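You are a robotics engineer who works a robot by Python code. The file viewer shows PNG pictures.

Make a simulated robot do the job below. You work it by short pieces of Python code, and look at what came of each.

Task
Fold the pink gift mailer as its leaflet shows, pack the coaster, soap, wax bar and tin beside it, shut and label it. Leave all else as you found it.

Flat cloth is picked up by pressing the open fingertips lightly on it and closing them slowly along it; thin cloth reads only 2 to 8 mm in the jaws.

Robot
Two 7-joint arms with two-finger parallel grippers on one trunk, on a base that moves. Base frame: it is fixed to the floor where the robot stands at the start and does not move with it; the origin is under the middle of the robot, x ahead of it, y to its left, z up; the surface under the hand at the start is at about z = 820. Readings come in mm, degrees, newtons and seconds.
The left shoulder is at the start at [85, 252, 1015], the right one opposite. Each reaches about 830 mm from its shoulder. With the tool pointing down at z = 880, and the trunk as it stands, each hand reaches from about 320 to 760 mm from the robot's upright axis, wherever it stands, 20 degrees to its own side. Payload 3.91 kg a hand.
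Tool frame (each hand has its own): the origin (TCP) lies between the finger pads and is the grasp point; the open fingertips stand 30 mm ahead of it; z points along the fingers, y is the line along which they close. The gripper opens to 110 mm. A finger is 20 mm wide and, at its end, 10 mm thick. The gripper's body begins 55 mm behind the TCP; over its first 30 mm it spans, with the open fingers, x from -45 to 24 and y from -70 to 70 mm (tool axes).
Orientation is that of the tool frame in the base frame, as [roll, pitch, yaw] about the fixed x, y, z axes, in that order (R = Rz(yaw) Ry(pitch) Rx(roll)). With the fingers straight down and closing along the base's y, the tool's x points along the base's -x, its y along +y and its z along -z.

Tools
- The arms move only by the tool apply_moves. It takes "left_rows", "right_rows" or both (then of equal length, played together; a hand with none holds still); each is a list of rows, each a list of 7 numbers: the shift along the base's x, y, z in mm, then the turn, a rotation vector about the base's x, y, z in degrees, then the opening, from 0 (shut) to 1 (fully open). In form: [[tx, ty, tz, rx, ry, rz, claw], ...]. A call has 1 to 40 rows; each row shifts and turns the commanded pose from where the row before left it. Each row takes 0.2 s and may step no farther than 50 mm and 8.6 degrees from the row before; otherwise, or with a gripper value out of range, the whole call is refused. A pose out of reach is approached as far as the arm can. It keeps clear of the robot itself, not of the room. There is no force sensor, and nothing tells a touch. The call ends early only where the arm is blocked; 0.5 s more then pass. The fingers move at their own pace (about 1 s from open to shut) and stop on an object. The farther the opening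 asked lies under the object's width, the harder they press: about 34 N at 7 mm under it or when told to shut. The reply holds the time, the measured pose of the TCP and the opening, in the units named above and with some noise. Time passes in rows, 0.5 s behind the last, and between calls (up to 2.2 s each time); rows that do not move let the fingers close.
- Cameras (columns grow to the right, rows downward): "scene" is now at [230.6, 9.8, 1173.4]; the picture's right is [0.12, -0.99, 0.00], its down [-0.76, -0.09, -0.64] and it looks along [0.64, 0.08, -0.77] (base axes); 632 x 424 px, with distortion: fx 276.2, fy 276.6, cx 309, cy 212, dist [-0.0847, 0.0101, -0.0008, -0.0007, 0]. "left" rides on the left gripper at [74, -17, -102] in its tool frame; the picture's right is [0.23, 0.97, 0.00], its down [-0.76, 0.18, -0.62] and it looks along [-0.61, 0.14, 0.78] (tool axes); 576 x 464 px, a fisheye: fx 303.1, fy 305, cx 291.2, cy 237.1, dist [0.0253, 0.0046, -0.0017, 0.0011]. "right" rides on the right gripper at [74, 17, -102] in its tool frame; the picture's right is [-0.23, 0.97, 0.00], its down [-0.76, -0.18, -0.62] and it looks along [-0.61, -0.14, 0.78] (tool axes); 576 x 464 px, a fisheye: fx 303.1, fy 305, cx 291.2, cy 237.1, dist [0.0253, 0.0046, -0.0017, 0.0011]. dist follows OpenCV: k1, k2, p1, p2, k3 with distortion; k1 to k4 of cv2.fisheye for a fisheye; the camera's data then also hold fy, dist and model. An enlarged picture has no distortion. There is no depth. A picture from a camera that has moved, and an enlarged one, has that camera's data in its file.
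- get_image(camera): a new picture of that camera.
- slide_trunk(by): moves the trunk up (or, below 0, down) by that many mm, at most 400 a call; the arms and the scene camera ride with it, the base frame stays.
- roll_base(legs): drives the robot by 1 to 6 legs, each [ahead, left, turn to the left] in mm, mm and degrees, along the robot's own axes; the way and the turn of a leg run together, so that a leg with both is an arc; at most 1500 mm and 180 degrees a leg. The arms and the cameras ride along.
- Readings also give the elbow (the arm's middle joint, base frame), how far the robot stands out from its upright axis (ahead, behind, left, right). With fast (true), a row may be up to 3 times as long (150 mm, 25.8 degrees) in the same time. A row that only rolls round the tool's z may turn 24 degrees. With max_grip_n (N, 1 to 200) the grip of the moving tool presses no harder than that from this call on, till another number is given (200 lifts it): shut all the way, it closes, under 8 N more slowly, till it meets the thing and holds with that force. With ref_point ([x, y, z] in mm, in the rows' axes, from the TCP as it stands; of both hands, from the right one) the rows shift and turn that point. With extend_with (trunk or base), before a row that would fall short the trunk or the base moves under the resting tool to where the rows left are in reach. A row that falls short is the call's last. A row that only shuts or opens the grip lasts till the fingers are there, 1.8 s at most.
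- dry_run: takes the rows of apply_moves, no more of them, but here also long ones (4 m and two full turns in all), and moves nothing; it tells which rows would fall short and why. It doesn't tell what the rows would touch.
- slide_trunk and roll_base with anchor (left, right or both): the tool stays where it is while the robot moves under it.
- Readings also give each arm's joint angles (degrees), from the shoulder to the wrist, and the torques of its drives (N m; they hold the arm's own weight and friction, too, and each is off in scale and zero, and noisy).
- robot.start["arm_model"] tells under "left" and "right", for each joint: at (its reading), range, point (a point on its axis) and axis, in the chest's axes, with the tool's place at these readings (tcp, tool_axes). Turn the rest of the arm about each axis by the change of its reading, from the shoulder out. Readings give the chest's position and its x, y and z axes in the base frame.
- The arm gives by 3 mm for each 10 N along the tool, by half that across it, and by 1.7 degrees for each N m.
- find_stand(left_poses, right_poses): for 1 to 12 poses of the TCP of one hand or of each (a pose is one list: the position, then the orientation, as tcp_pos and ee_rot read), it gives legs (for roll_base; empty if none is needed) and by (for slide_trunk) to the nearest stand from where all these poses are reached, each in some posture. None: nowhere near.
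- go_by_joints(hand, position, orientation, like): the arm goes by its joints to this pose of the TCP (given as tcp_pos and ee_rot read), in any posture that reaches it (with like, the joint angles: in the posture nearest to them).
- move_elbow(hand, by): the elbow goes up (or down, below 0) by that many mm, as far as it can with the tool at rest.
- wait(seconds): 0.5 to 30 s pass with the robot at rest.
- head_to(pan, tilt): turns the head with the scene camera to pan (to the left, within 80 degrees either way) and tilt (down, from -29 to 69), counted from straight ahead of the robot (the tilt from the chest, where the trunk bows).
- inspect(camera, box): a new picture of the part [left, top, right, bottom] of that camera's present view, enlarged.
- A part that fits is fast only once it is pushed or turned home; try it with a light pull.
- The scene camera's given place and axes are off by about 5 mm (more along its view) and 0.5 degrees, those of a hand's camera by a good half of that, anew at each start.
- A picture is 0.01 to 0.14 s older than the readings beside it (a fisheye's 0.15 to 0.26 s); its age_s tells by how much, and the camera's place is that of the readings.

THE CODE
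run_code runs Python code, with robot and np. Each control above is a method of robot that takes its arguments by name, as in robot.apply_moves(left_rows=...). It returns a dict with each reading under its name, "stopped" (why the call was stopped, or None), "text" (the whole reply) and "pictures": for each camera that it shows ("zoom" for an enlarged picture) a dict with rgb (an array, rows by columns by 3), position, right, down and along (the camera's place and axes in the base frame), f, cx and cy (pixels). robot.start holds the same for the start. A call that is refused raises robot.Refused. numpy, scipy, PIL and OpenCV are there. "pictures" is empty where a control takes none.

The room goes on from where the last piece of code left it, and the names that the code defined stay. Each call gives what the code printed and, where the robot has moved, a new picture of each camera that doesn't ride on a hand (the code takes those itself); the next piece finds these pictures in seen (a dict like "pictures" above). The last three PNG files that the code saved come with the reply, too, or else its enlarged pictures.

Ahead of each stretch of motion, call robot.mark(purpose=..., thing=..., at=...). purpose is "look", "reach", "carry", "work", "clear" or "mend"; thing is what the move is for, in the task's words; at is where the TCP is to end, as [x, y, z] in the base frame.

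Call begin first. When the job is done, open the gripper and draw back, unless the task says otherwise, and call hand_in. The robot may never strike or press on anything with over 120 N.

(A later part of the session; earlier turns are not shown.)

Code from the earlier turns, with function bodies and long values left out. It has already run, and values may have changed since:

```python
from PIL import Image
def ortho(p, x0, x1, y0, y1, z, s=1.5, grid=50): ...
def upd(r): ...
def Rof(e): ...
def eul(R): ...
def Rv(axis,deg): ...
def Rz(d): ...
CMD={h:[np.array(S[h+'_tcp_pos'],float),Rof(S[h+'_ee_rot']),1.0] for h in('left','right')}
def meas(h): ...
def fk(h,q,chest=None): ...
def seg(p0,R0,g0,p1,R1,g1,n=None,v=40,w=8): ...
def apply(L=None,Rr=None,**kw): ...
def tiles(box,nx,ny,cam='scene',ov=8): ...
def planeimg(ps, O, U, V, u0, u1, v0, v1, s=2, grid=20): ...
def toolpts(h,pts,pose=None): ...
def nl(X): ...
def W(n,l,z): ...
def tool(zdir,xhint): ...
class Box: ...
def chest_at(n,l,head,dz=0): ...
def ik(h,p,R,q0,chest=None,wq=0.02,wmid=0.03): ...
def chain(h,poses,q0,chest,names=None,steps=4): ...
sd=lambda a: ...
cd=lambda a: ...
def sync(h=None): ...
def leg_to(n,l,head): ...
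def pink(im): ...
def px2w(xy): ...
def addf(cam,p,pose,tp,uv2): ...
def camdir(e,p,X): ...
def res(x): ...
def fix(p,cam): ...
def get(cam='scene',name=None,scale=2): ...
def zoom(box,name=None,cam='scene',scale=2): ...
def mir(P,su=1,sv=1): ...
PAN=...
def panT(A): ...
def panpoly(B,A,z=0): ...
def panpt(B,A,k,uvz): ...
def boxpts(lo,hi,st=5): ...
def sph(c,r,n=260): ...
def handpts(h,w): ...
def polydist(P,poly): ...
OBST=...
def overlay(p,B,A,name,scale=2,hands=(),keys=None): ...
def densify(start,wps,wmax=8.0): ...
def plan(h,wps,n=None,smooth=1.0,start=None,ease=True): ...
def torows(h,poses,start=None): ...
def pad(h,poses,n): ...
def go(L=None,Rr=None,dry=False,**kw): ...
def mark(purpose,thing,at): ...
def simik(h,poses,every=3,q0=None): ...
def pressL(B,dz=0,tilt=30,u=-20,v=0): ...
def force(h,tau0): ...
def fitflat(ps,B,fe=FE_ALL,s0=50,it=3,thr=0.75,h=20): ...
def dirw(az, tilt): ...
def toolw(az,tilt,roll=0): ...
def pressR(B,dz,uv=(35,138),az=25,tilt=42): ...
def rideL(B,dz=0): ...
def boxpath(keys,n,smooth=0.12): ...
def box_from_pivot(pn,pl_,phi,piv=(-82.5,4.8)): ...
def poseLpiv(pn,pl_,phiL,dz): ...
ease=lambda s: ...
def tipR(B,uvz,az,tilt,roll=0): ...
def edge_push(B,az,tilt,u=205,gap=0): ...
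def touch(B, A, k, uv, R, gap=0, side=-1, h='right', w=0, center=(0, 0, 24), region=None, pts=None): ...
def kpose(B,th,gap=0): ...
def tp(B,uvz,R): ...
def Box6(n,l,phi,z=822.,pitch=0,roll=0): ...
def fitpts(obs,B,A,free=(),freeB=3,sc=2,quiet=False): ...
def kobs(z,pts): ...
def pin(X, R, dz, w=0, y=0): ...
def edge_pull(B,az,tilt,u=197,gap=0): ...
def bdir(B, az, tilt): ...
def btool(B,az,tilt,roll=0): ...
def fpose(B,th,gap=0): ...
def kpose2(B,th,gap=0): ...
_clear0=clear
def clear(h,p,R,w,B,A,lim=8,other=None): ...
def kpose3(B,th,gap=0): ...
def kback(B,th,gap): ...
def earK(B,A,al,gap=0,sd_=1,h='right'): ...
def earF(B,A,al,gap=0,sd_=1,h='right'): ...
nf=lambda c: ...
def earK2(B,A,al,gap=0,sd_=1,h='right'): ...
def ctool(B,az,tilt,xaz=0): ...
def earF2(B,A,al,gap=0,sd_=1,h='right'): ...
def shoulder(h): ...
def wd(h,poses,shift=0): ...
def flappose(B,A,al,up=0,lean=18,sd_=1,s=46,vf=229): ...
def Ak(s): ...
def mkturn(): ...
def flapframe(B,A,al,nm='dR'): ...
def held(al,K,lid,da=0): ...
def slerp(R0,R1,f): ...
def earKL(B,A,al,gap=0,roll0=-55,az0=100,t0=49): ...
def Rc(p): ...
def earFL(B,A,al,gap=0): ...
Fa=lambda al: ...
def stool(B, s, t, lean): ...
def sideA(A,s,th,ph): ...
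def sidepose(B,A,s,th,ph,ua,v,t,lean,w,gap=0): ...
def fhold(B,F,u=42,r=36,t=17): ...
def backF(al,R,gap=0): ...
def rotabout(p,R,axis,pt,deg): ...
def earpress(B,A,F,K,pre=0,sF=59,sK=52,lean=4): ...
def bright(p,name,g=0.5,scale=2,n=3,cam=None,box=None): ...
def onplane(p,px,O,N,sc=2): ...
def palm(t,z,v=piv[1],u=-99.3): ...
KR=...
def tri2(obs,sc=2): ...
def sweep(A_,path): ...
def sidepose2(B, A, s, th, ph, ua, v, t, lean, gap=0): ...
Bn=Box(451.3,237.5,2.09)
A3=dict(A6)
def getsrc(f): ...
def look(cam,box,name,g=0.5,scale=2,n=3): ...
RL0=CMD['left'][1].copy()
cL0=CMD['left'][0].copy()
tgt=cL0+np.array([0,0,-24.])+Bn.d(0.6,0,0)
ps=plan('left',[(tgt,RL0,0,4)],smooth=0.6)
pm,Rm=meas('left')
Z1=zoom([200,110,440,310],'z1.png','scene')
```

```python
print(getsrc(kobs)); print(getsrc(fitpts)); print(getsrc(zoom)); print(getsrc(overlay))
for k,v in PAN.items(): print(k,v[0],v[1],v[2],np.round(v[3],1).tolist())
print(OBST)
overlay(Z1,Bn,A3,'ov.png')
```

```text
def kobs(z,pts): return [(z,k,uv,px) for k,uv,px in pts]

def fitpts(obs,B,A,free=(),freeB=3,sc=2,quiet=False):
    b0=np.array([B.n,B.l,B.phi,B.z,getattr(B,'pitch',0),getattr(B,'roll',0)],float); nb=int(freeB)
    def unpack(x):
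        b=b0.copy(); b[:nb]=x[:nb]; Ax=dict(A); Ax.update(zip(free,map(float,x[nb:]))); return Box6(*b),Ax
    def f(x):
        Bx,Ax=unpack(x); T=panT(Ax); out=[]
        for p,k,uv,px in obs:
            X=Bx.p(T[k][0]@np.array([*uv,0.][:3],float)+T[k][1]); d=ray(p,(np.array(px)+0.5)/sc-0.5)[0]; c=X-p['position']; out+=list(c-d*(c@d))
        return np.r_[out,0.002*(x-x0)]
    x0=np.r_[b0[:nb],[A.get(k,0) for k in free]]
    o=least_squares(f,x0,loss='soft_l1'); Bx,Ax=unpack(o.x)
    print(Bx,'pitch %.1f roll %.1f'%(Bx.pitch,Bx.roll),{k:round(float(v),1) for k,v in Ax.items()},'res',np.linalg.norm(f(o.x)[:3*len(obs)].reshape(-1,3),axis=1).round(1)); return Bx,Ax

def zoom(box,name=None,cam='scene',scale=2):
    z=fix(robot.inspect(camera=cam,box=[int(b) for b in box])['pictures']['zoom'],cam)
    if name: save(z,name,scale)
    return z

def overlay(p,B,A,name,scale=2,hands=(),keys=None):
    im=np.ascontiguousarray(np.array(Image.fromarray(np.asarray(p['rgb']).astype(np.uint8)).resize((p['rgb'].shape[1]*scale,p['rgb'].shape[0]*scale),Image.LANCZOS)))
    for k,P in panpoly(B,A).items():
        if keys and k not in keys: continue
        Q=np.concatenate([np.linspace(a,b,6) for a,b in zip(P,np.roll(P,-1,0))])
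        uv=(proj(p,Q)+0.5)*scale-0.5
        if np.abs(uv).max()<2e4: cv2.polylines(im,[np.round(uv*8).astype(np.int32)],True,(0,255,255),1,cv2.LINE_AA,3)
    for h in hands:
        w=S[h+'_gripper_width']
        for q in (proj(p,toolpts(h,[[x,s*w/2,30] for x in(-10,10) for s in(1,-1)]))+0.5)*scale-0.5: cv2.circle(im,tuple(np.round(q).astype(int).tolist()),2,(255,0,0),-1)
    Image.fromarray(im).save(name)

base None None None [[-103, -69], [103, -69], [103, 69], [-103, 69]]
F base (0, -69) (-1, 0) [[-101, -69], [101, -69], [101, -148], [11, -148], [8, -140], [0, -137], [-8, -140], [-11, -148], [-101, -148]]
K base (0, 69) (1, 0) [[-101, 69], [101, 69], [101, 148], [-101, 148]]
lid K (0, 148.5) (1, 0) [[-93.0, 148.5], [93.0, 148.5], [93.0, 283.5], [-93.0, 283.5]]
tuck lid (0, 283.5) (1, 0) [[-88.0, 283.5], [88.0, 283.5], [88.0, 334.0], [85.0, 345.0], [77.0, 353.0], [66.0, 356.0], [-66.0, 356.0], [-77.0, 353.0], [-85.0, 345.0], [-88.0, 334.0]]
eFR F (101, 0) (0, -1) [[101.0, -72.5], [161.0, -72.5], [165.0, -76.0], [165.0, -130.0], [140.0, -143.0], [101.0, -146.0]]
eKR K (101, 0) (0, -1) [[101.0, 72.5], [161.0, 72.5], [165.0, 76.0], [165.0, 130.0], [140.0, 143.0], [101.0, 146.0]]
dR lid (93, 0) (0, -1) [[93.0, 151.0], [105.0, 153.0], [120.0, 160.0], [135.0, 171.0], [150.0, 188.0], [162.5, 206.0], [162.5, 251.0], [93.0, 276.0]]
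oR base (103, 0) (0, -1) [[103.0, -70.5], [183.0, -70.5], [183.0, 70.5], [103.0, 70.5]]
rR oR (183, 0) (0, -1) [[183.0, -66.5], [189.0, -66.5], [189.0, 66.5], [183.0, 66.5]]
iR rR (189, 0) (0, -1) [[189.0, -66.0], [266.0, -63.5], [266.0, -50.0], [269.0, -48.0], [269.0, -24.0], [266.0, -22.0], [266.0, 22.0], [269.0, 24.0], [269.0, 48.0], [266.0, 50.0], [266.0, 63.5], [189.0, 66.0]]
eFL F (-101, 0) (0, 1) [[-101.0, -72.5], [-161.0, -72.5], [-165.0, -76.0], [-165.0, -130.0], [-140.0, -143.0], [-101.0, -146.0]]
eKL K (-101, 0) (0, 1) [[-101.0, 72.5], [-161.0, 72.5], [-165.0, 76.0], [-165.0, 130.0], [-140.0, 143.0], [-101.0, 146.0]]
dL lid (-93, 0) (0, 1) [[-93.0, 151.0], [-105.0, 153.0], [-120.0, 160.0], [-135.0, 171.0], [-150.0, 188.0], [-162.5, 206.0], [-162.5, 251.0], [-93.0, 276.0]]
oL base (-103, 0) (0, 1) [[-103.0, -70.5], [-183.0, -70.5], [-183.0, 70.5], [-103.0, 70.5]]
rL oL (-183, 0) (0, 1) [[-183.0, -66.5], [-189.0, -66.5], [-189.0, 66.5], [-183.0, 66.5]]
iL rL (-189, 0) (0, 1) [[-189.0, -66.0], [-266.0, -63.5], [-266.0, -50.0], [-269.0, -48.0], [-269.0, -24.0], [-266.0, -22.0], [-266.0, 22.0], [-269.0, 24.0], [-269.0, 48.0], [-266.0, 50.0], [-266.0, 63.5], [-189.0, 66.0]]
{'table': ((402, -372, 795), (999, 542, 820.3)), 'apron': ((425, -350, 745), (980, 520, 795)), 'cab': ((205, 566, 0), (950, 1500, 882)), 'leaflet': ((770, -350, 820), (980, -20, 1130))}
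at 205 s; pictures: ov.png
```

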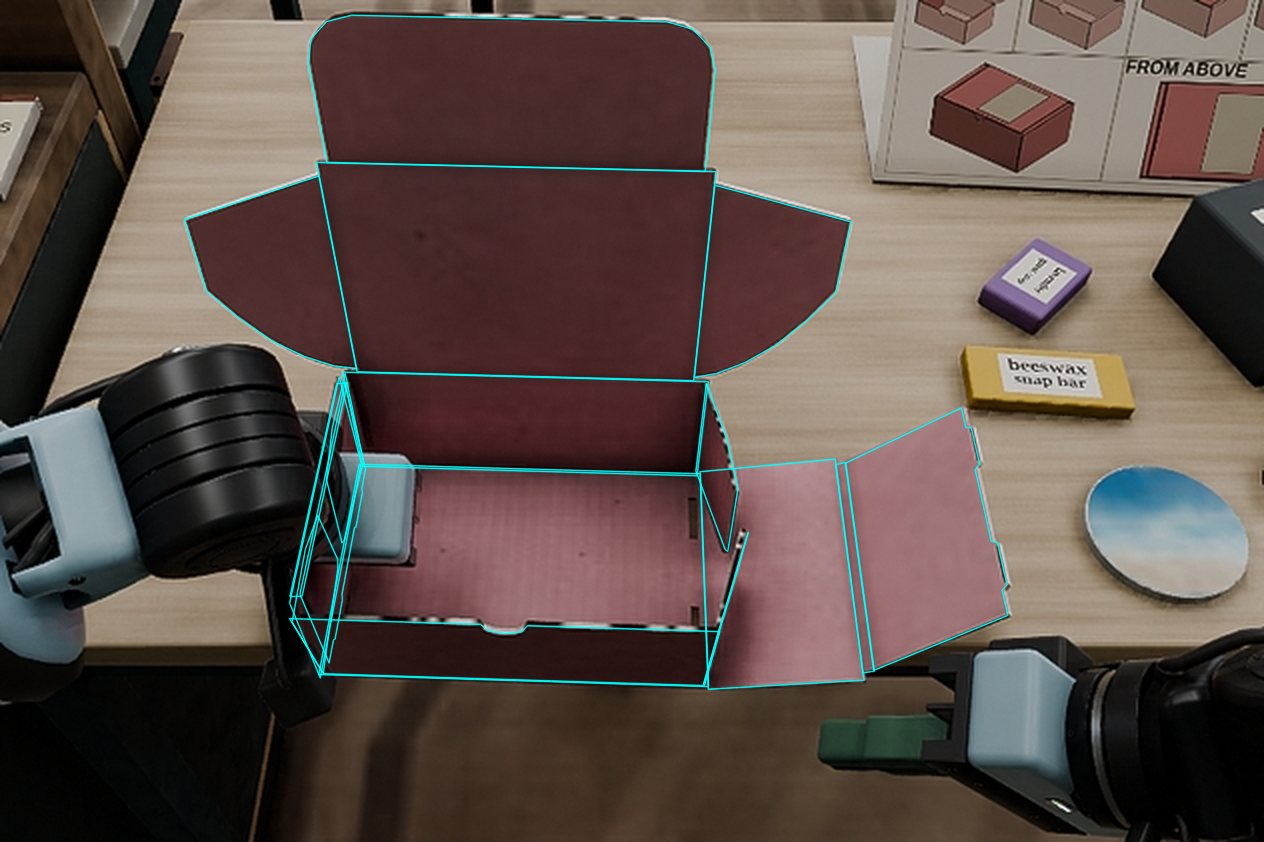

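```python
def ipinch(B,A,th,ph,d=25,v=-45,t=45,back=0,comp=0):
    Ax=sideA(A,1,th,ph); R=stool(B,1,t,90-th-ph)
    tip=panpt(B,Ax,'iR',(189+d,v,-0.9))-comp*B.d(cd(th),0,sd(th))
    return tip-(30+back)*R[:,2],R
Lh=('left',*meas('left'),9.5)
for t in (35,45,55):
    print('t',t)
    for th in (12,30,50,70,90):
        p,R=ipinch(Bn,A3,th,35.5,t=t)
        c={k:v for k,v in clear('right',p,R,3,Bn,sideA(A3,1,th,35.5),10,other=Lh).items() if not k.endswith('iR') or k[0]!='f'}
        print(th,Bn.inv(p).round(0),wd('right',[(p,R,0)]),c)
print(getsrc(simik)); 
print(KR)
```

```text
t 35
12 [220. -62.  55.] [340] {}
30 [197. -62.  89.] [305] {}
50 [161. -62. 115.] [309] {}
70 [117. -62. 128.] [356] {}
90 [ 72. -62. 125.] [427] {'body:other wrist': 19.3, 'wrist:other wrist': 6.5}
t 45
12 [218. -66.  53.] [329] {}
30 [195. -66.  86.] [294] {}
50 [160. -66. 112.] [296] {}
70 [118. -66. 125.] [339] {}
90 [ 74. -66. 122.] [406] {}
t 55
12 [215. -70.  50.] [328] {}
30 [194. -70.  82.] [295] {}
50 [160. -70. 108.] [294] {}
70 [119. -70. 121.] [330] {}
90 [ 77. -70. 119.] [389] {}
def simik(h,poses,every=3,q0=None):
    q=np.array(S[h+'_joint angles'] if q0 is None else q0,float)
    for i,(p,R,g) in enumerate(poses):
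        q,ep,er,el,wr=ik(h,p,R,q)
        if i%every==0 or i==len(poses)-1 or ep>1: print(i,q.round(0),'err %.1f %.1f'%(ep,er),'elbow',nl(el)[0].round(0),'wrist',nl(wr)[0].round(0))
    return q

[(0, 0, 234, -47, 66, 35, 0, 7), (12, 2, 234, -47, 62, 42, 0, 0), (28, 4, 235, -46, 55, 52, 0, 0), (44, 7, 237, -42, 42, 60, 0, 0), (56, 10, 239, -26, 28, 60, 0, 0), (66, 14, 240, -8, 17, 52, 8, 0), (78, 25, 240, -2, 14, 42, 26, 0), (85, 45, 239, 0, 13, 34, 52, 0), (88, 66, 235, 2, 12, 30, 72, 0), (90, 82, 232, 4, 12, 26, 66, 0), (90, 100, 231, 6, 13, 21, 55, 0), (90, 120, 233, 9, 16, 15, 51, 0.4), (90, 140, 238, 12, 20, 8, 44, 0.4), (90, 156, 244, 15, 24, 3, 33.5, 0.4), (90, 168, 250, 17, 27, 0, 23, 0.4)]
at 205 s; pictures: none, as the robot has not moved
```

```python
th0=A3['oR']; ph0=A3['rR']+A3['iR']
def chk(h,ps,B,A,lim=6,other=None,skip=(),every=1):
    for i,(p,R,g) in enumerate(ps):
        if i%every and i!=len(ps)-1: continue
        c={k:v for k,v in clear(h,p,R,g*110,B,A,lim,other=other).items() if not any(s in k for s in skip)}
        print(i,'tip',B.inv(p+30*R[:,2]).round(0),'w %.0f'%(g*110),c)
p1,R1=ipinch(Bn,A3,th0,ph0,back=55)
p2,R2=ipinch(Bn,A3,th0,ph0)
psA=plan('right',[(p1+Bn.d(0,-8,0),R1,26/110,22),(p2,R2,22/110,14)],smooth=0.8)
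chk('right',psA,Bn,A3,10)
q=simik('right',psA)
sw=[(*ipinch(Bn,A3,th,ph0,comp=2),0) for th in np.linspace(th0,90,14)]
q=simik('right',sw,2,q)
print(robot.dry_run(right_rows=torows('right',psA+sw))['text'])
```

```text
0 tip [165. -99.  17.] w 2 {}
1 tip [181. -97.  28.] w 8 {}
2 tip [199. -95.  42.] w 15 {}
3 tip [217. -93.  56.] w 21 {}
4 tip [226. -88.  62.] w 25 {}
5 tip [222. -78.  57.] w 25 {}
6 tip [216. -68.  51.] w 24 {}
7 tip [211. -58.  45.] w 23 {}
8 tip [205. -49.  39.] w 22 {'f-:iR': 9.8}
9 tip [203. -45.  37.] w 22 {'f-:iR': 9.6}
0 [ 100.   59. -127.  125.   13.  -15.  125.] err 0.0 0.0 elbow [ 193. -312. 1160.] wrist [273. -71. 985.]
3 [ 70.  73. -98. 137. -11. -34. 131.] err 0.0 0.0 elbow [ 101. -349. 1125.] wrist [ 206.  -87. 1001.]
6 [ 59.  70. -86. 134. -14. -38. 129.] err 0.0 0.0 elbow [ 100. -340. 1096.] wrist [216. -76. 988.]
9 [ 53.  64. -78. 129.  -9. -37. 123.] err 0.0 0.0 elbow [ 107. -326. 1068.] wrist [240. -64. 973.]
0 [ 51.  64. -75. 129.  -8. -37. 121.] err 0.0 0.0 elbow [ 105. -324. 1063.] wrist [240. -62. 973.]
2 [ 56.  59. -76. 134.   3. -55. 105.] err 0.0 0.0 elbow [ 131. -311. 1056.] wrist [ 241.  -26. 1012.]
4 [ 61.  52. -76. 137.   9. -74.  95.] err 0.0 0.0 elbow [ 167. -282. 1041.] wrist [ 243.   18. 1043.]
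6 [ 66.  42. -78. 136.  11. -92.  88.] err 0.0 0.0 elbow [ 209. -238. 1030.] wrist [ 244.   67. 1064.]
8 [  73.   31.  -83.  132.   13. -107.   84.] err 0.0 0.0 elbow [ 252. -187. 1034.] wrist [ 246.  119. 1074.]
10 [  87.   21.  -96.  126.   23. -115.   90.] err 0.0 0.0 elbow [ 303. -132. 1082.] wrist [ 248.  172. 1074.]
12 [ 102.    8. -111.  117.   40. -115.  100.] err 0.0 0.0 elbow [ 337.  -57. 1155.] wrist [ 250.  224. 1062.]
13 [ 106.    1. -116.  112.   48. -114.  101.] err 0.0 0.0 elbow [ 340.  -18. 1179.] wrist [ 251.  249. 1052.]
every row is in reach
at 205 s; pictures: scene
```

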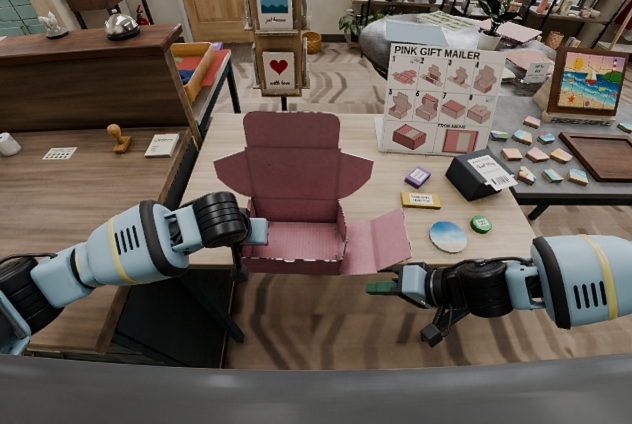

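```python
for t,phE in ((55,35),(55,22),(65,25)):
    print('t',t,phE)
    p1,R1=ipinch(Bn,A3,th0,ph0,back=50,t=t); p2,R2=ipinch(Bn,A3,th0,ph0,t=t)
    psA=plan('right',[(p1+Bn.d(0,-5,0),R1,26/110,22),(p2,R2,22/110,14)],smooth=0.8)
    q=simik('right',psA,20)
    sw=[(*ipinch(Bn,A3,th,np.interp(th,[40,90],[ph0,phE]),comp=2,t=t),0) for th in np.linspace(th0,90,14)]
    q=simik('right',sw,3,q)
    print(wd('right',sw))
```

```text
t 55 35
0 [ 100.   59. -127.  125.   13.  -15.  125.] err 0.0 0.0 elbow [ 194. -311. 1158.] wrist [274. -69. 983.]
10 [ 40.  60. -70. 129. -25. -45. 128.] err 0.0 0.0 elbow [  87. -312. 1031.] wrist [216. -43. 952.]
0 [ 38.  59. -67. 129. -25. -44. 126.] err 0.0 0.0 elbow [  83. -310. 1025.] wrist [216. -41. 951.]
3 [ 45.  52. -68. 136. -11. -67. 100.] err 0.0 0.0 elbow [ 117. -284. 1007.] wrist [ 218.    8. 1002.]
6 [ 50.  39. -70. 136. -10. -91.  80.] err 0.0 0.0 elbow [ 160. -226.  975.] wrist [ 220.   71. 1035.]
9 [  50.   24.  -69.  131.  -18. -108.   59.] err 0.0 0.0 elbow [ 181. -148.  942.] wrist [ 222.  140. 1047.]
12 [  40.    7.  -63.  120.  -40. -110.   30.] err 0.0 0.0 elbow [141. -54. 900.] wrist [ 225.  209. 1037.]
13 [  36.    2.  -61.  116.  -48. -107.   22.] err 0.0 0.0 elbow [119. -24. 891.] wrist [ 226.  231. 1029.]
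[328, 315, 304, 296, 292, 291, 293, 300, 309, 321, 336, 352, 370, 389]
t 55 22
0 [ 100.   59. -127.  125.   13.  -15.  125.] err 0.0 0.0 elbow [ 194. -311. 1158.] wrist [274. -69. 983.]
10 [ 40.  60. -70. 129. -25. -45. 128.] err 0.0 0.0 elbow [  87. -312. 1031.] wrist [216. -43. 952.]
0 [ 38.  59. -67. 129. -25. -44. 126.] err 0.0 0.0 elbow [  83. -310. 1025.] wrist [216. -41. 951.]
3 [ 45.  52. -68. 136. -11. -67. 100.] err 0.0 0.0 elbow [ 117. -284. 1007.] wrist [ 218.    8. 1002.]
6 [ 49.  40. -69. 137.  -9. -89.  82.] err 0.0 0.0 elbow [ 156. -231.  977.] wrist [ 220.   65. 1034.]
9 [  50.   27.  -68.  133.  -14. -103.   65.] err 0.0 0.0 elbow [ 177. -166.  948.] wrist [ 222.  122. 1049.]
12 [  43.   13.  -64.  126.  -29. -109.   43.] err 0.0 0.0 elbow [157. -87. 911.] wrist [ 224.  181. 1049.]
13 [  39.    8.  -62.  123.  -36. -108.   35.] err 0.0 0.0 elbow [139. -57. 899.] wrist [ 225.  201. 1045.]
[328, 315, 304, 296, 292, 291, 292, 295, 302, 310, 320, 332, 346, 360]
t 65 25
0 [  99.   59. -126.  125.   13.  -15.  126.] err 0.0 0.0 elbow [ 194. -311. 1156.] wrist [273. -68. 982.]
11 [ 31.  54. -64. 128. -40. -51. 131.] err 0.0 0.0 elbow [  65. -290.  994.] wrist [197. -20. 927.]
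0 [ 29.  53. -62. 127. -40. -50. 129.] err 0.0 0.0 elbow [  59. -287.  988.] wrist [197. -18. 927.]
3 [ 33.  47. -62. 133. -29. -66. 100.] err 0.0 0.0 elbow [  81. -263.  969.] wrist [199.  23. 972.]
6 [ 36.  36. -63. 135. -28. -82.  77.] err 0.0 0.0 elbow [ 104. -214.  938.] wrist [ 201.   72. 1001.]
9 [ 34.  24. -61. 132. -34. -91.  55.] err 0.0 0.0 elbow [ 107. -149.  906.] wrist [ 202.  123. 1016.]
12 [ 30.  11. -59. 125. -46. -92.  35.] err 0.0 0.0 elbow [ 87. -76. 883.] wrist [ 204.  177. 1015.]
13 [ 28.   7. -58. 122. -51. -92.  30.] err 0.0 0.0 elbow [ 79. -54. 880.] wrist [ 205.  195. 1012.]
[338, 326, 316, 308, 304, 302, 302, 305, 309, 316, 325, 336, 348, 362]
at 205 s; pictures: none, as the robot has not moved
```

```python
TI=44
p1,R1=ipinch(Bn,A3,th0,ph0,back=52,t=TI); p2,R2=ipinch(Bn,A3,th0,ph0,t=TI)
psA=plan('right',[(p1+Bn.d(0,-8,0),R1,26/110,24),(p2,R2,20/110,15)],smooth=0.8)
psL=plan('left',[(CMD['left'][0]+np.array([0,0,13.]),RL0,0,4)],smooth=0.6)
mark('reach','right inner wall of the mailer',p2)
r=go(psL,psA,max_grip_n=200)
Z1=zoom([200,110,440,310],None,'scene'); overlay(Z1,Bn,A3,'ov.png',hands=['right'])
Rp=get('right'); overlay(Rp,Bn,A3,'ovr.png',hands=['right'])
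```

```text
left tcp [547.  137.  859.3] rot [-179.7, 25.0, 154.7] w 9.1 err [-1.6  0.3  5.9] 1.0 q [67.6, 32.7, -71.5, 109.2, 33.5, -85.0, 66.9]
right tcp [ 354.5 -127.7  873.8] rot [127.7, 30.9, 121.9] w 19.8 err [-2.1 -1.7 -1. ] 0.3 q [85.7, 63.3, -115.5, 129.1, -21.5, -39.4, 146.4]
at 208 s; pictures: scene, ov.png, ovr.png
```

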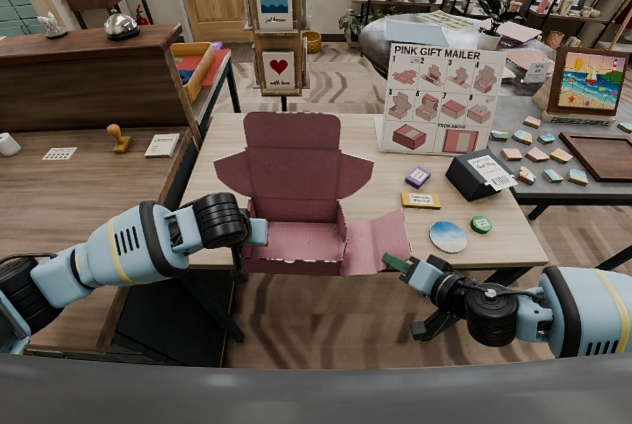

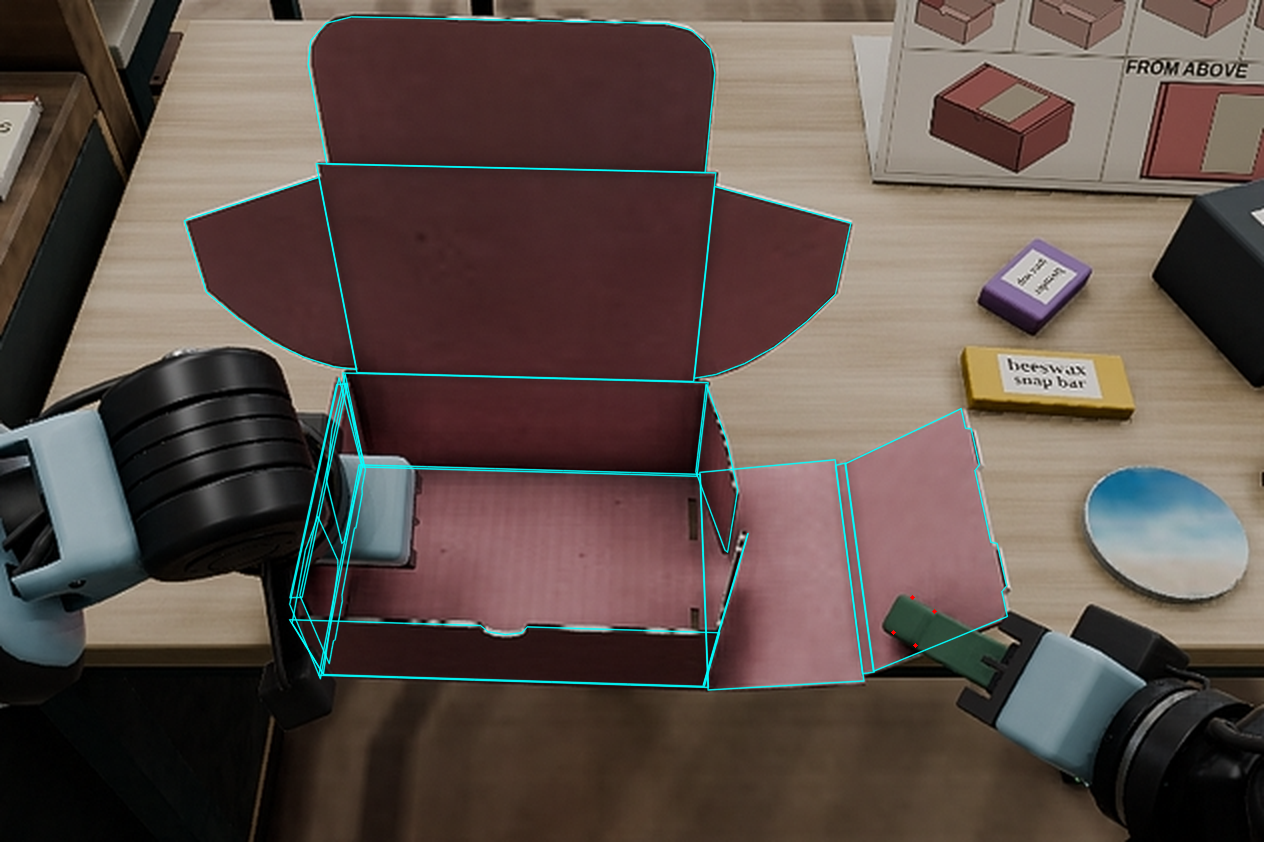

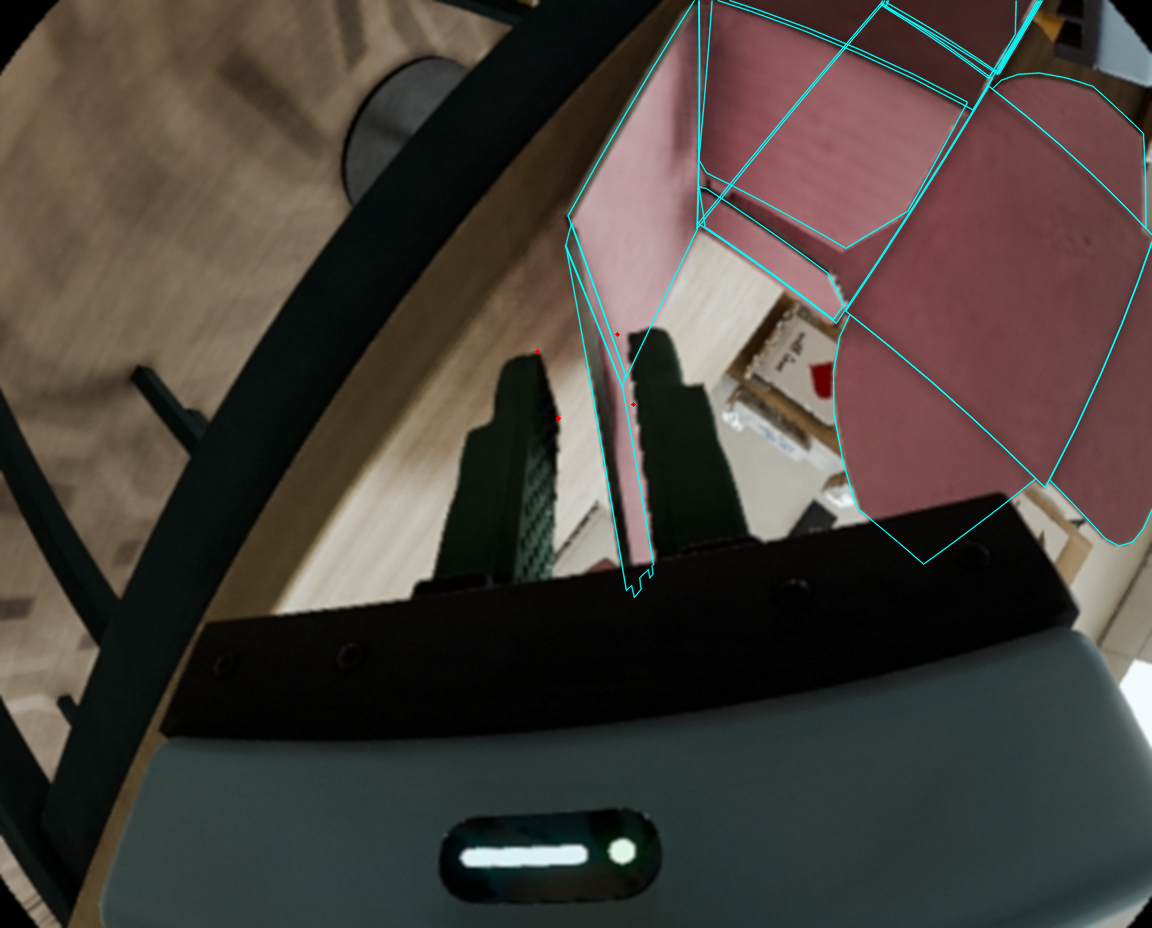

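```python
phf=lambda th:float(np.interp(th,[35,90],[ph0,23]))
def swing(ths,comp=lambda th:np.interp(th,[12,35],[0,2.0])): return [(*ipinch(Bn,A3,th,phf(th),comp=comp(th),t=TI),0) for th in ths]
ps=[(p2,R2,0)]+swing([14,18.5,24.5,31,37.5,44,50,54])
mark('work','right side wall of the mailer',ps[-1][0])
r=go(None,ps)
Ax=sideA(A3,1,54,phf(54))
Z1=zoom([200,110,440,310],None,'scene'); overlay(Z1,Bn,Ax,'ov.png',hands=['right'])
Rp=get('right'); overlay(Rp,Bn,Ax,'ovr.png',hands=['right'])
```

```text
left tcp [547.  137.1 859.4] rot [-179.7, 25.0, 154.7] w 9.1 err [-1.6  0.4  6. ] 1.0 q [67.5, 32.7, -71.5, 109.2, 33.4, -85.1, 67.0]
right tcp [382.  -70.3 937.2] rot [174.3, 43.6, 151.2] w 2.0 err [-1.2 -1.6  1. ] 0.7 q [106.4, 34.7, -118.0, 135.8, 24.3, -85.3, 117.9]
at 210 s; pictures: scene, ov.png, ovr.png
```

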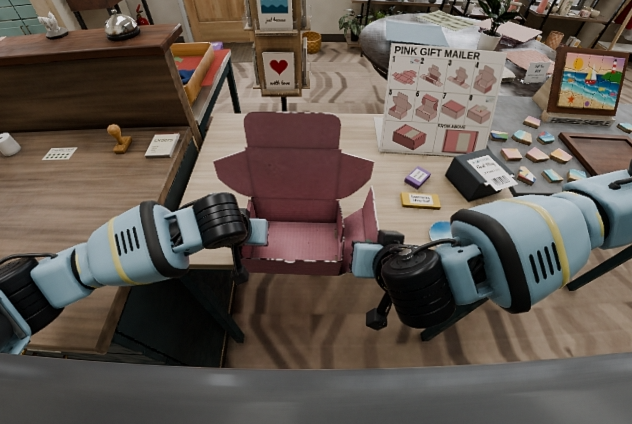

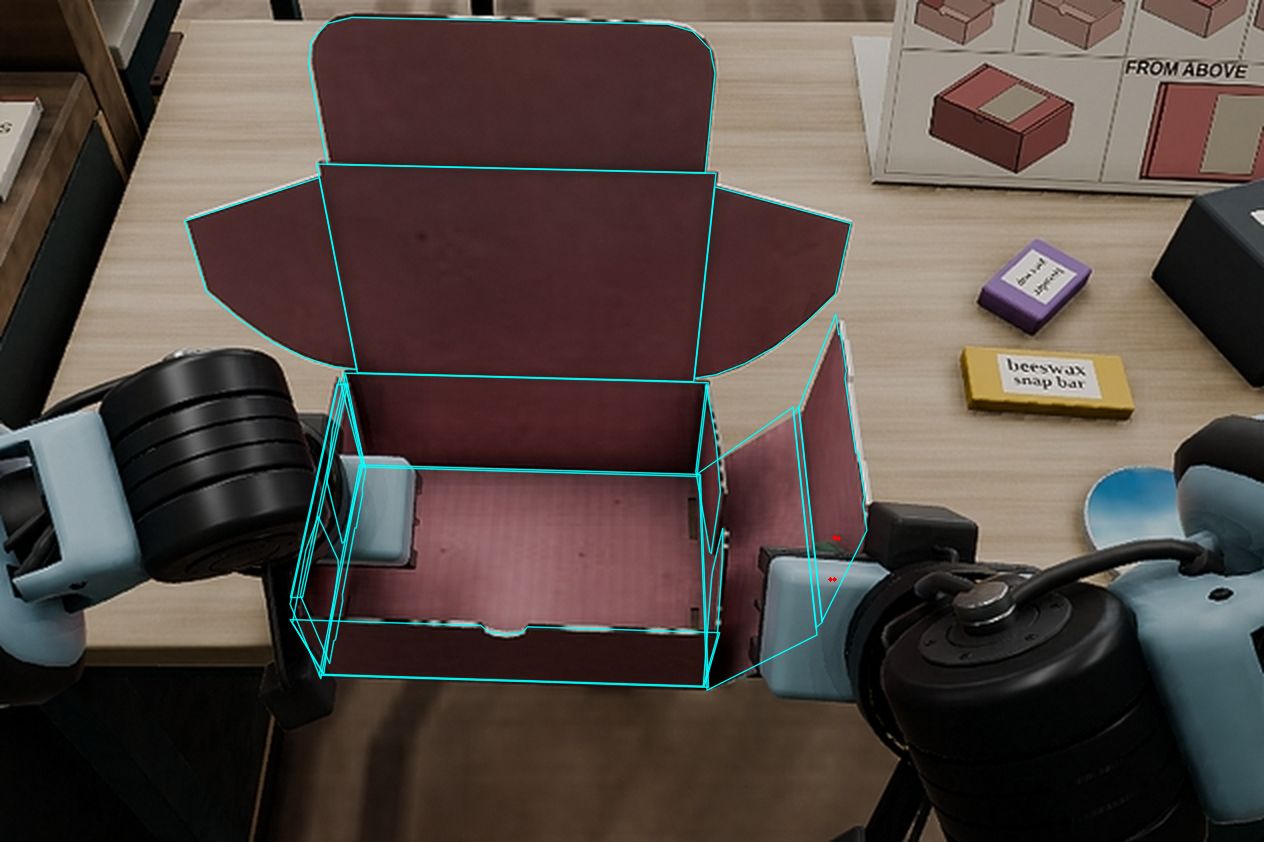

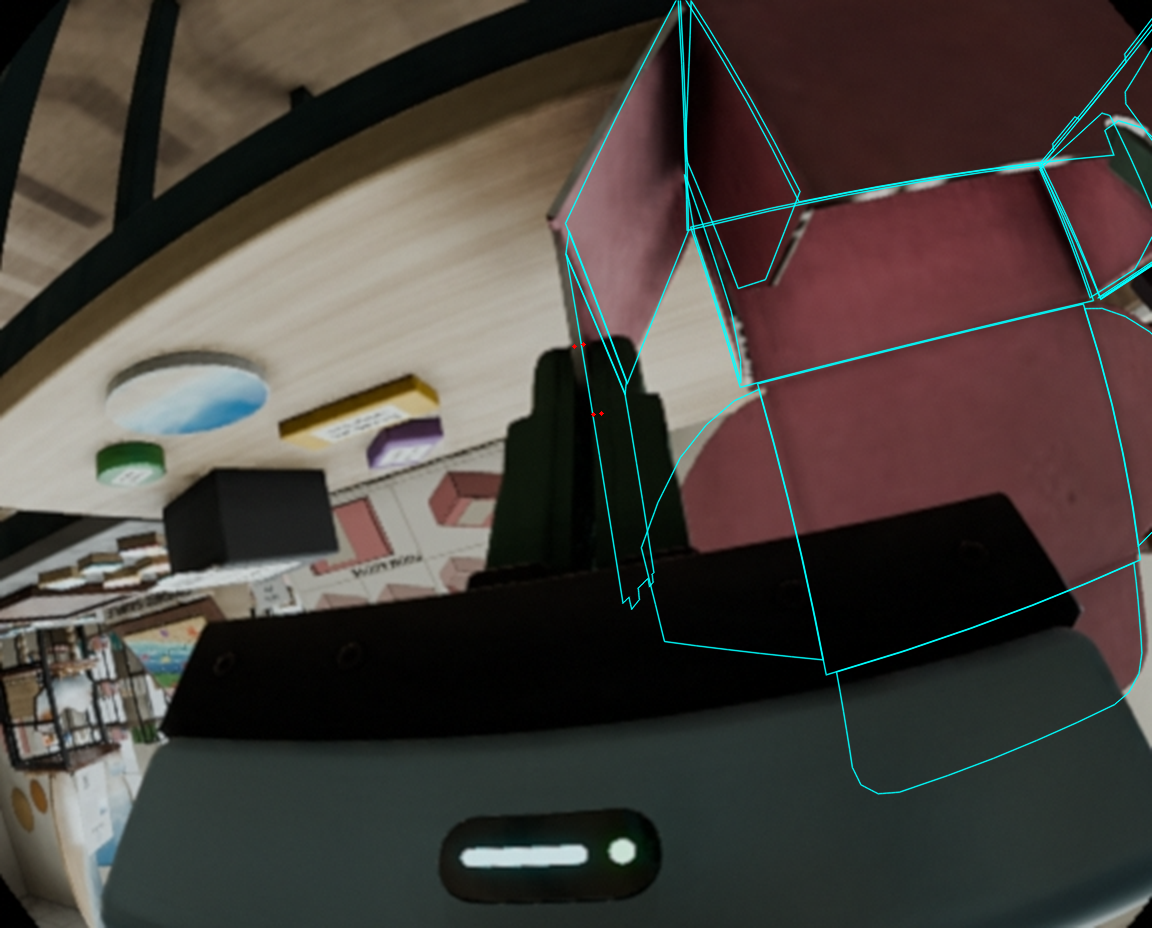

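```python
ps=swing([58,64,70,76,82,87,90,91])
print(robot.dry_run(right_rows=torows('right',ps))['text'])
mark('work','right side wall of the mailer',ps[-1][0])
r=go(None,ps)
Ax=sideA(A3,1,90,phf(90))
Z1=zoom([200,110,440,310],None,'scene'); overlay(Z1,Bn,Ax,'ov.png',hands=['right'])
Rp=get('right'); overlay(Rp,Bn,Ax,'ovr.png',hands=['right'])
```

```text
every row is in reach
left tcp [547.5 135.5 860.5] rot [-179.9, 25.4, 154.7] w 9.1 err [-1.1 -1.2  7.1] 0.6 q [67.8, 32.8, -71.4, 109.6, 33.1, -85.3, 67.1]
right tcp [411.4  -3.1 948.8] rot [-147.9, 39.3, 176.4] w 2.0 err [-2.7 -1.   1.3] 0.5 q [111.3, 5.4, -117.1, 119.0, 49.0, -105.1, 110.4]
at 212 s; pictures: scene, ov.png, ovr.png
```

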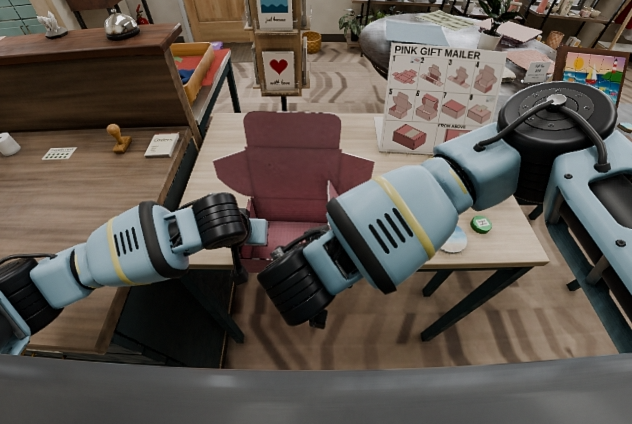

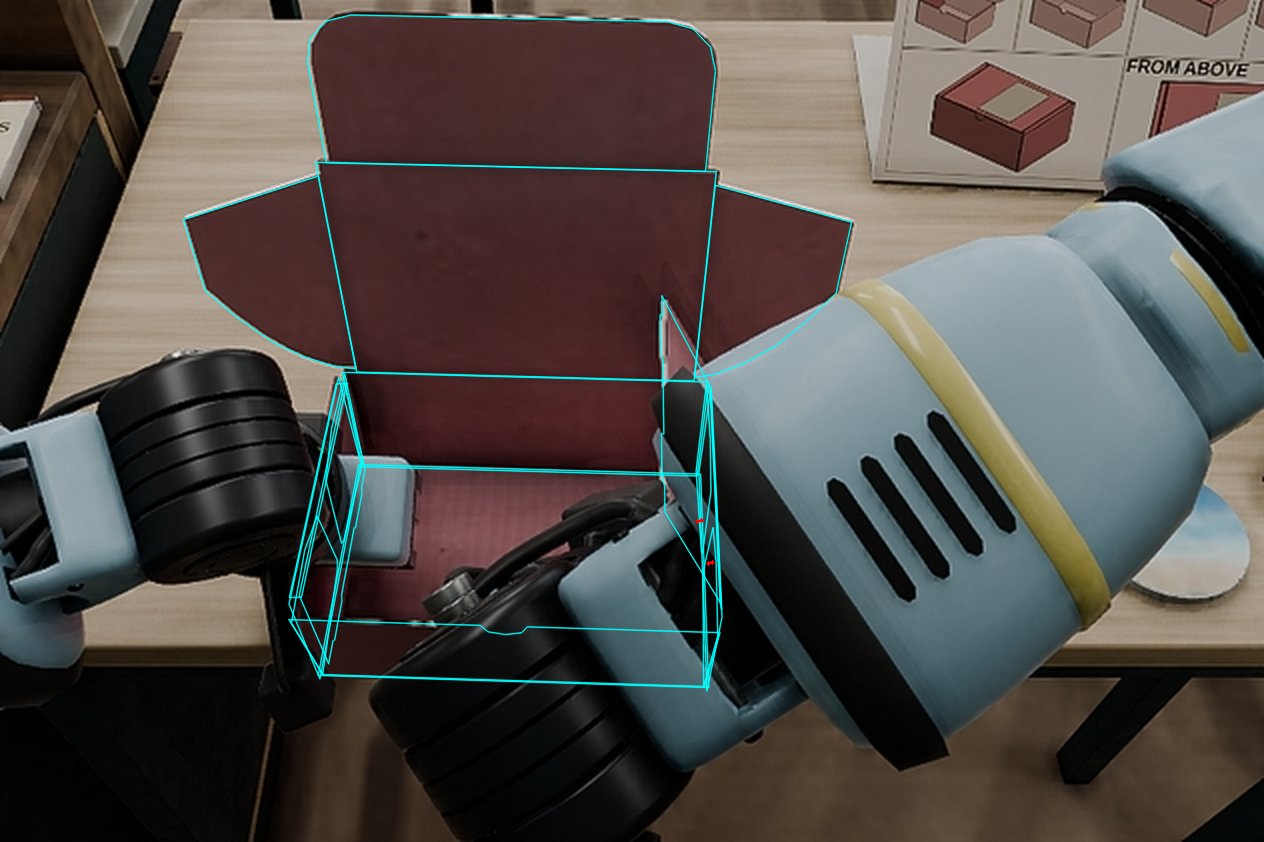

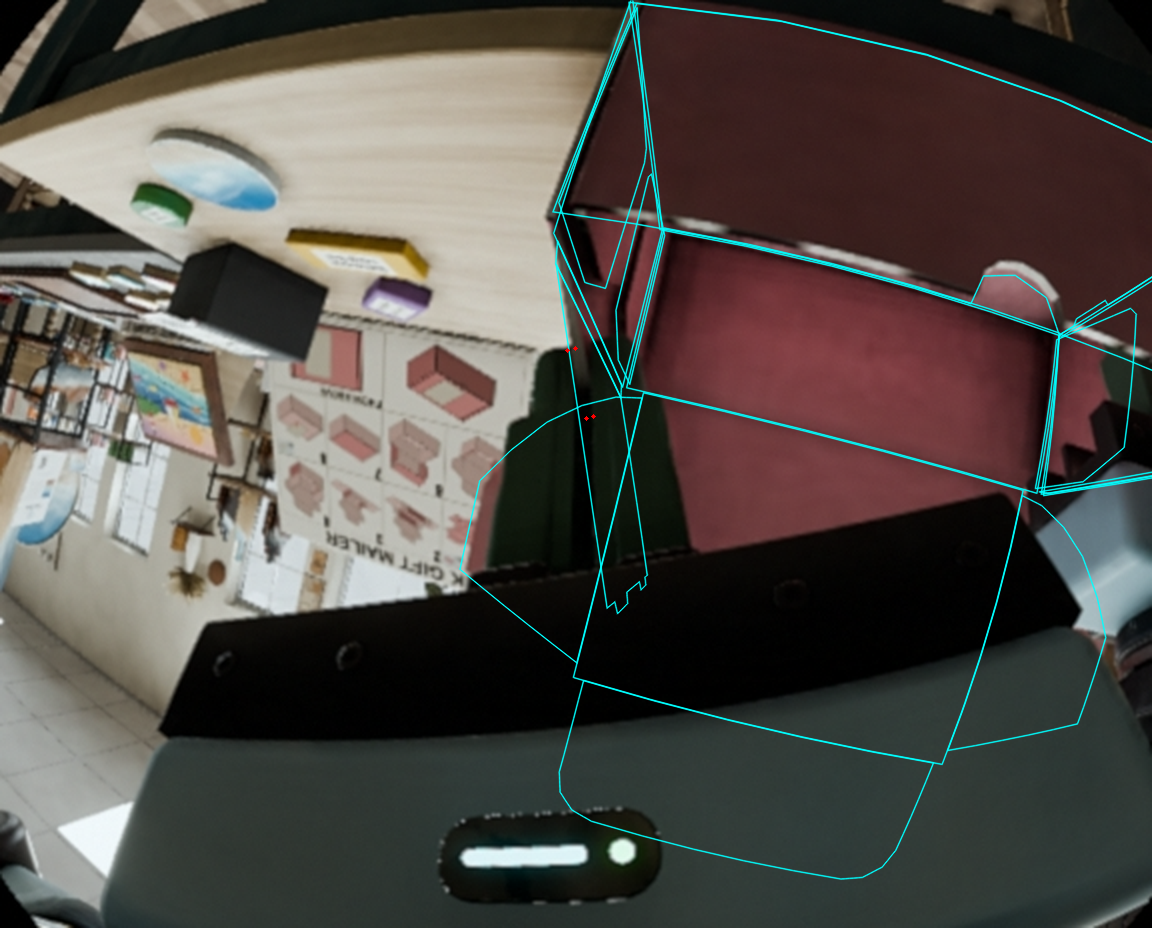

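```python
E1=fix(look('right',[250,70,370,210],'e1.png'),'right')
overlay(E1,Bn,Ax,'e1o.png',keys=['eFR','eKR','oR','F','K'])
```

```text
at 212 s; pictures: e1.png, e1o.png
```

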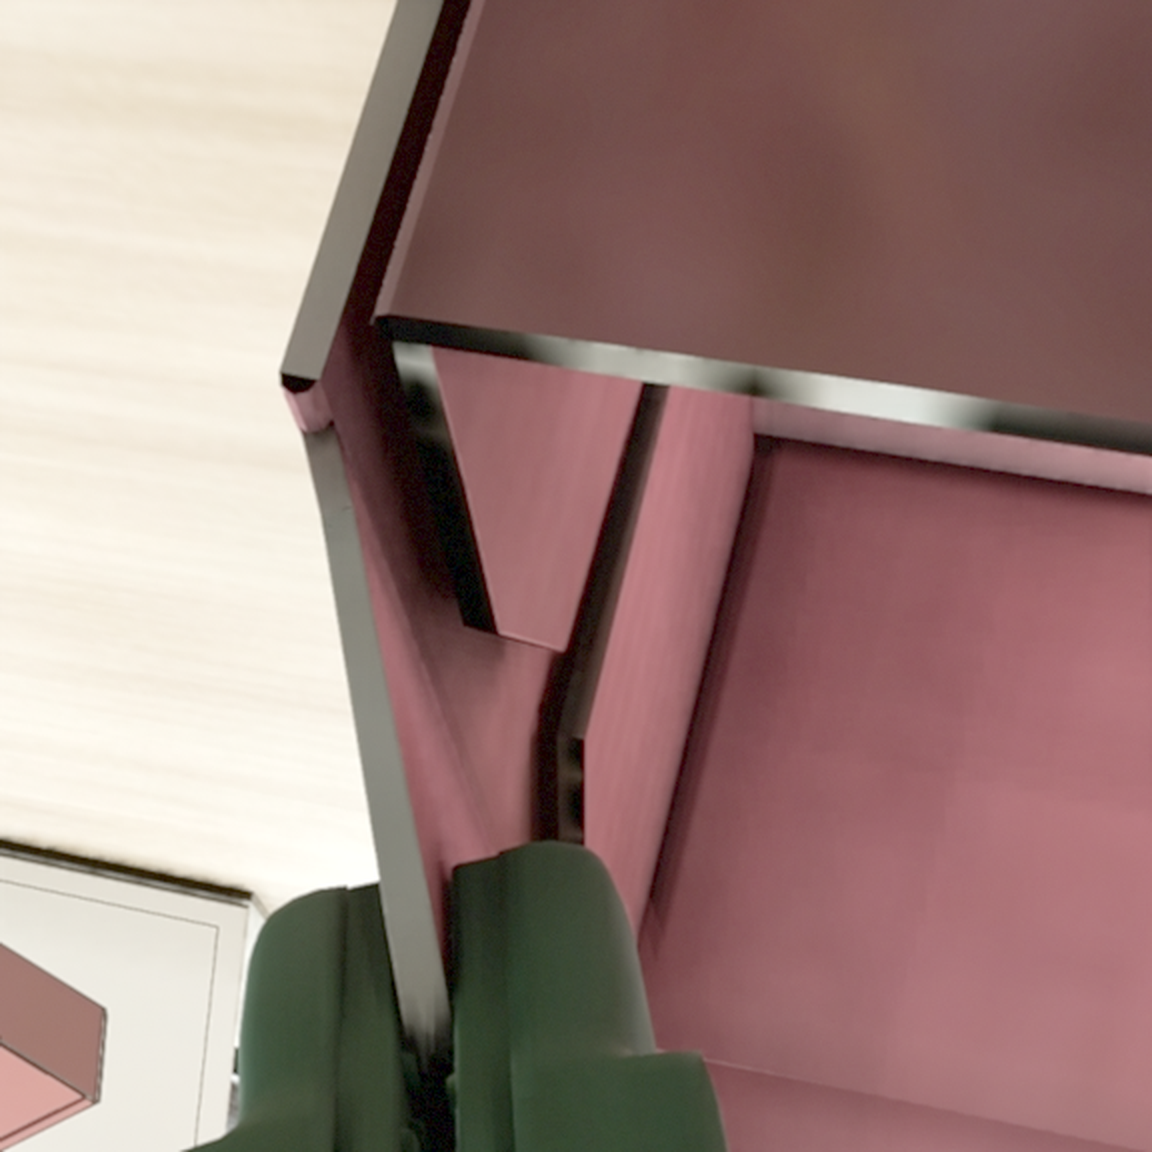

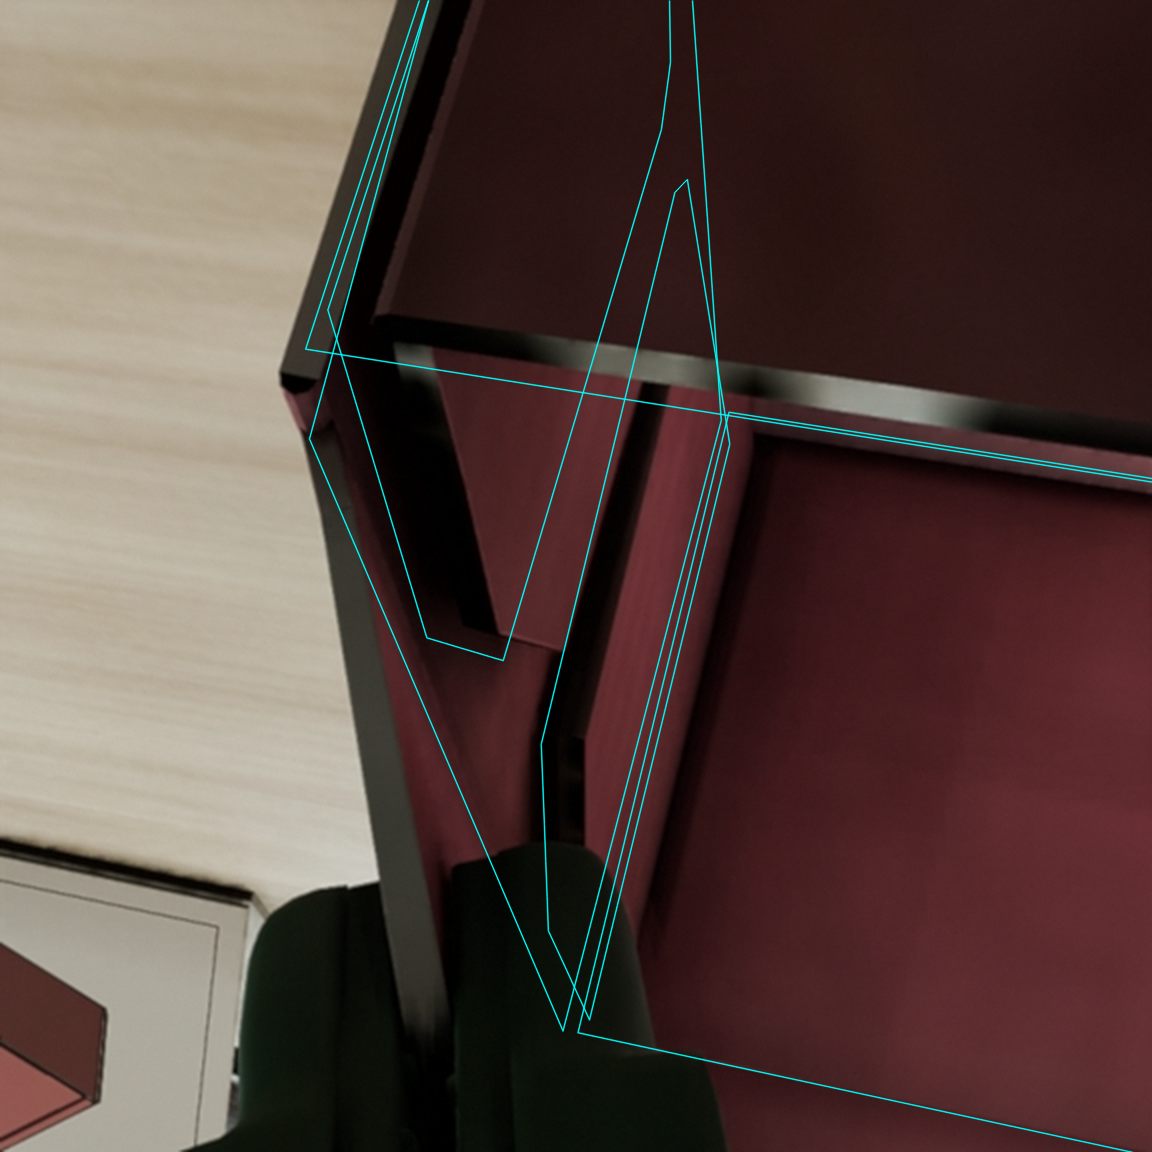

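```python
ps=[]
for th,ph,w in ((86,24,0),(79,26,0),(72,28,0),(65,29,0),(58.5,30,10),(53,31,22),(49,32,32),(47.5,32,34)):
    ps.append((*ipinch(Bn,A3,th,ph,comp=1.5,t=TI),w/110))
pe,Re,ge=ps[-1]
ps+= [(pe+Bn.d(1,-s,0.4*s),Re,ge) for s in (8,22,34)]
print(robot.dry_run(right_rows=torows('right',ps))['text'])
mark('clear','right side wall of the mailer',ps[-1][0])
r=go(None,ps)
Ax=sideA(A3,1,46,32)
Z1=zoom([200,110,440,310],None,'scene'); overlay(Z1,Bn,Ax,'ov.png',hands=['right'])
Rp=get('right'); overlay(Rp,Bn,Ax,'ovr.png',hands=['right'])
```

```text
every row is in reach
left tcp [547.8 135.5 860.2] rot [-179.6, 24.9, 154.7] w 9.1 err [-0.8 -1.2  6.8] 1.2 q [67.7, 32.7, -71.4, 109.3, 33.6, -85.1, 66.8]
right tcp [344.6 -67.5 941.8] rot [165.4, 43.1, 145.2] w 34.1 err [-2.1 -1.  -1.9] 0.2 q [107.9, 39.0, -122.9, 143.8, 17.5, -84.2, 125.4]
at 215 s; pictures: scene, ov.png, ovr.png
```

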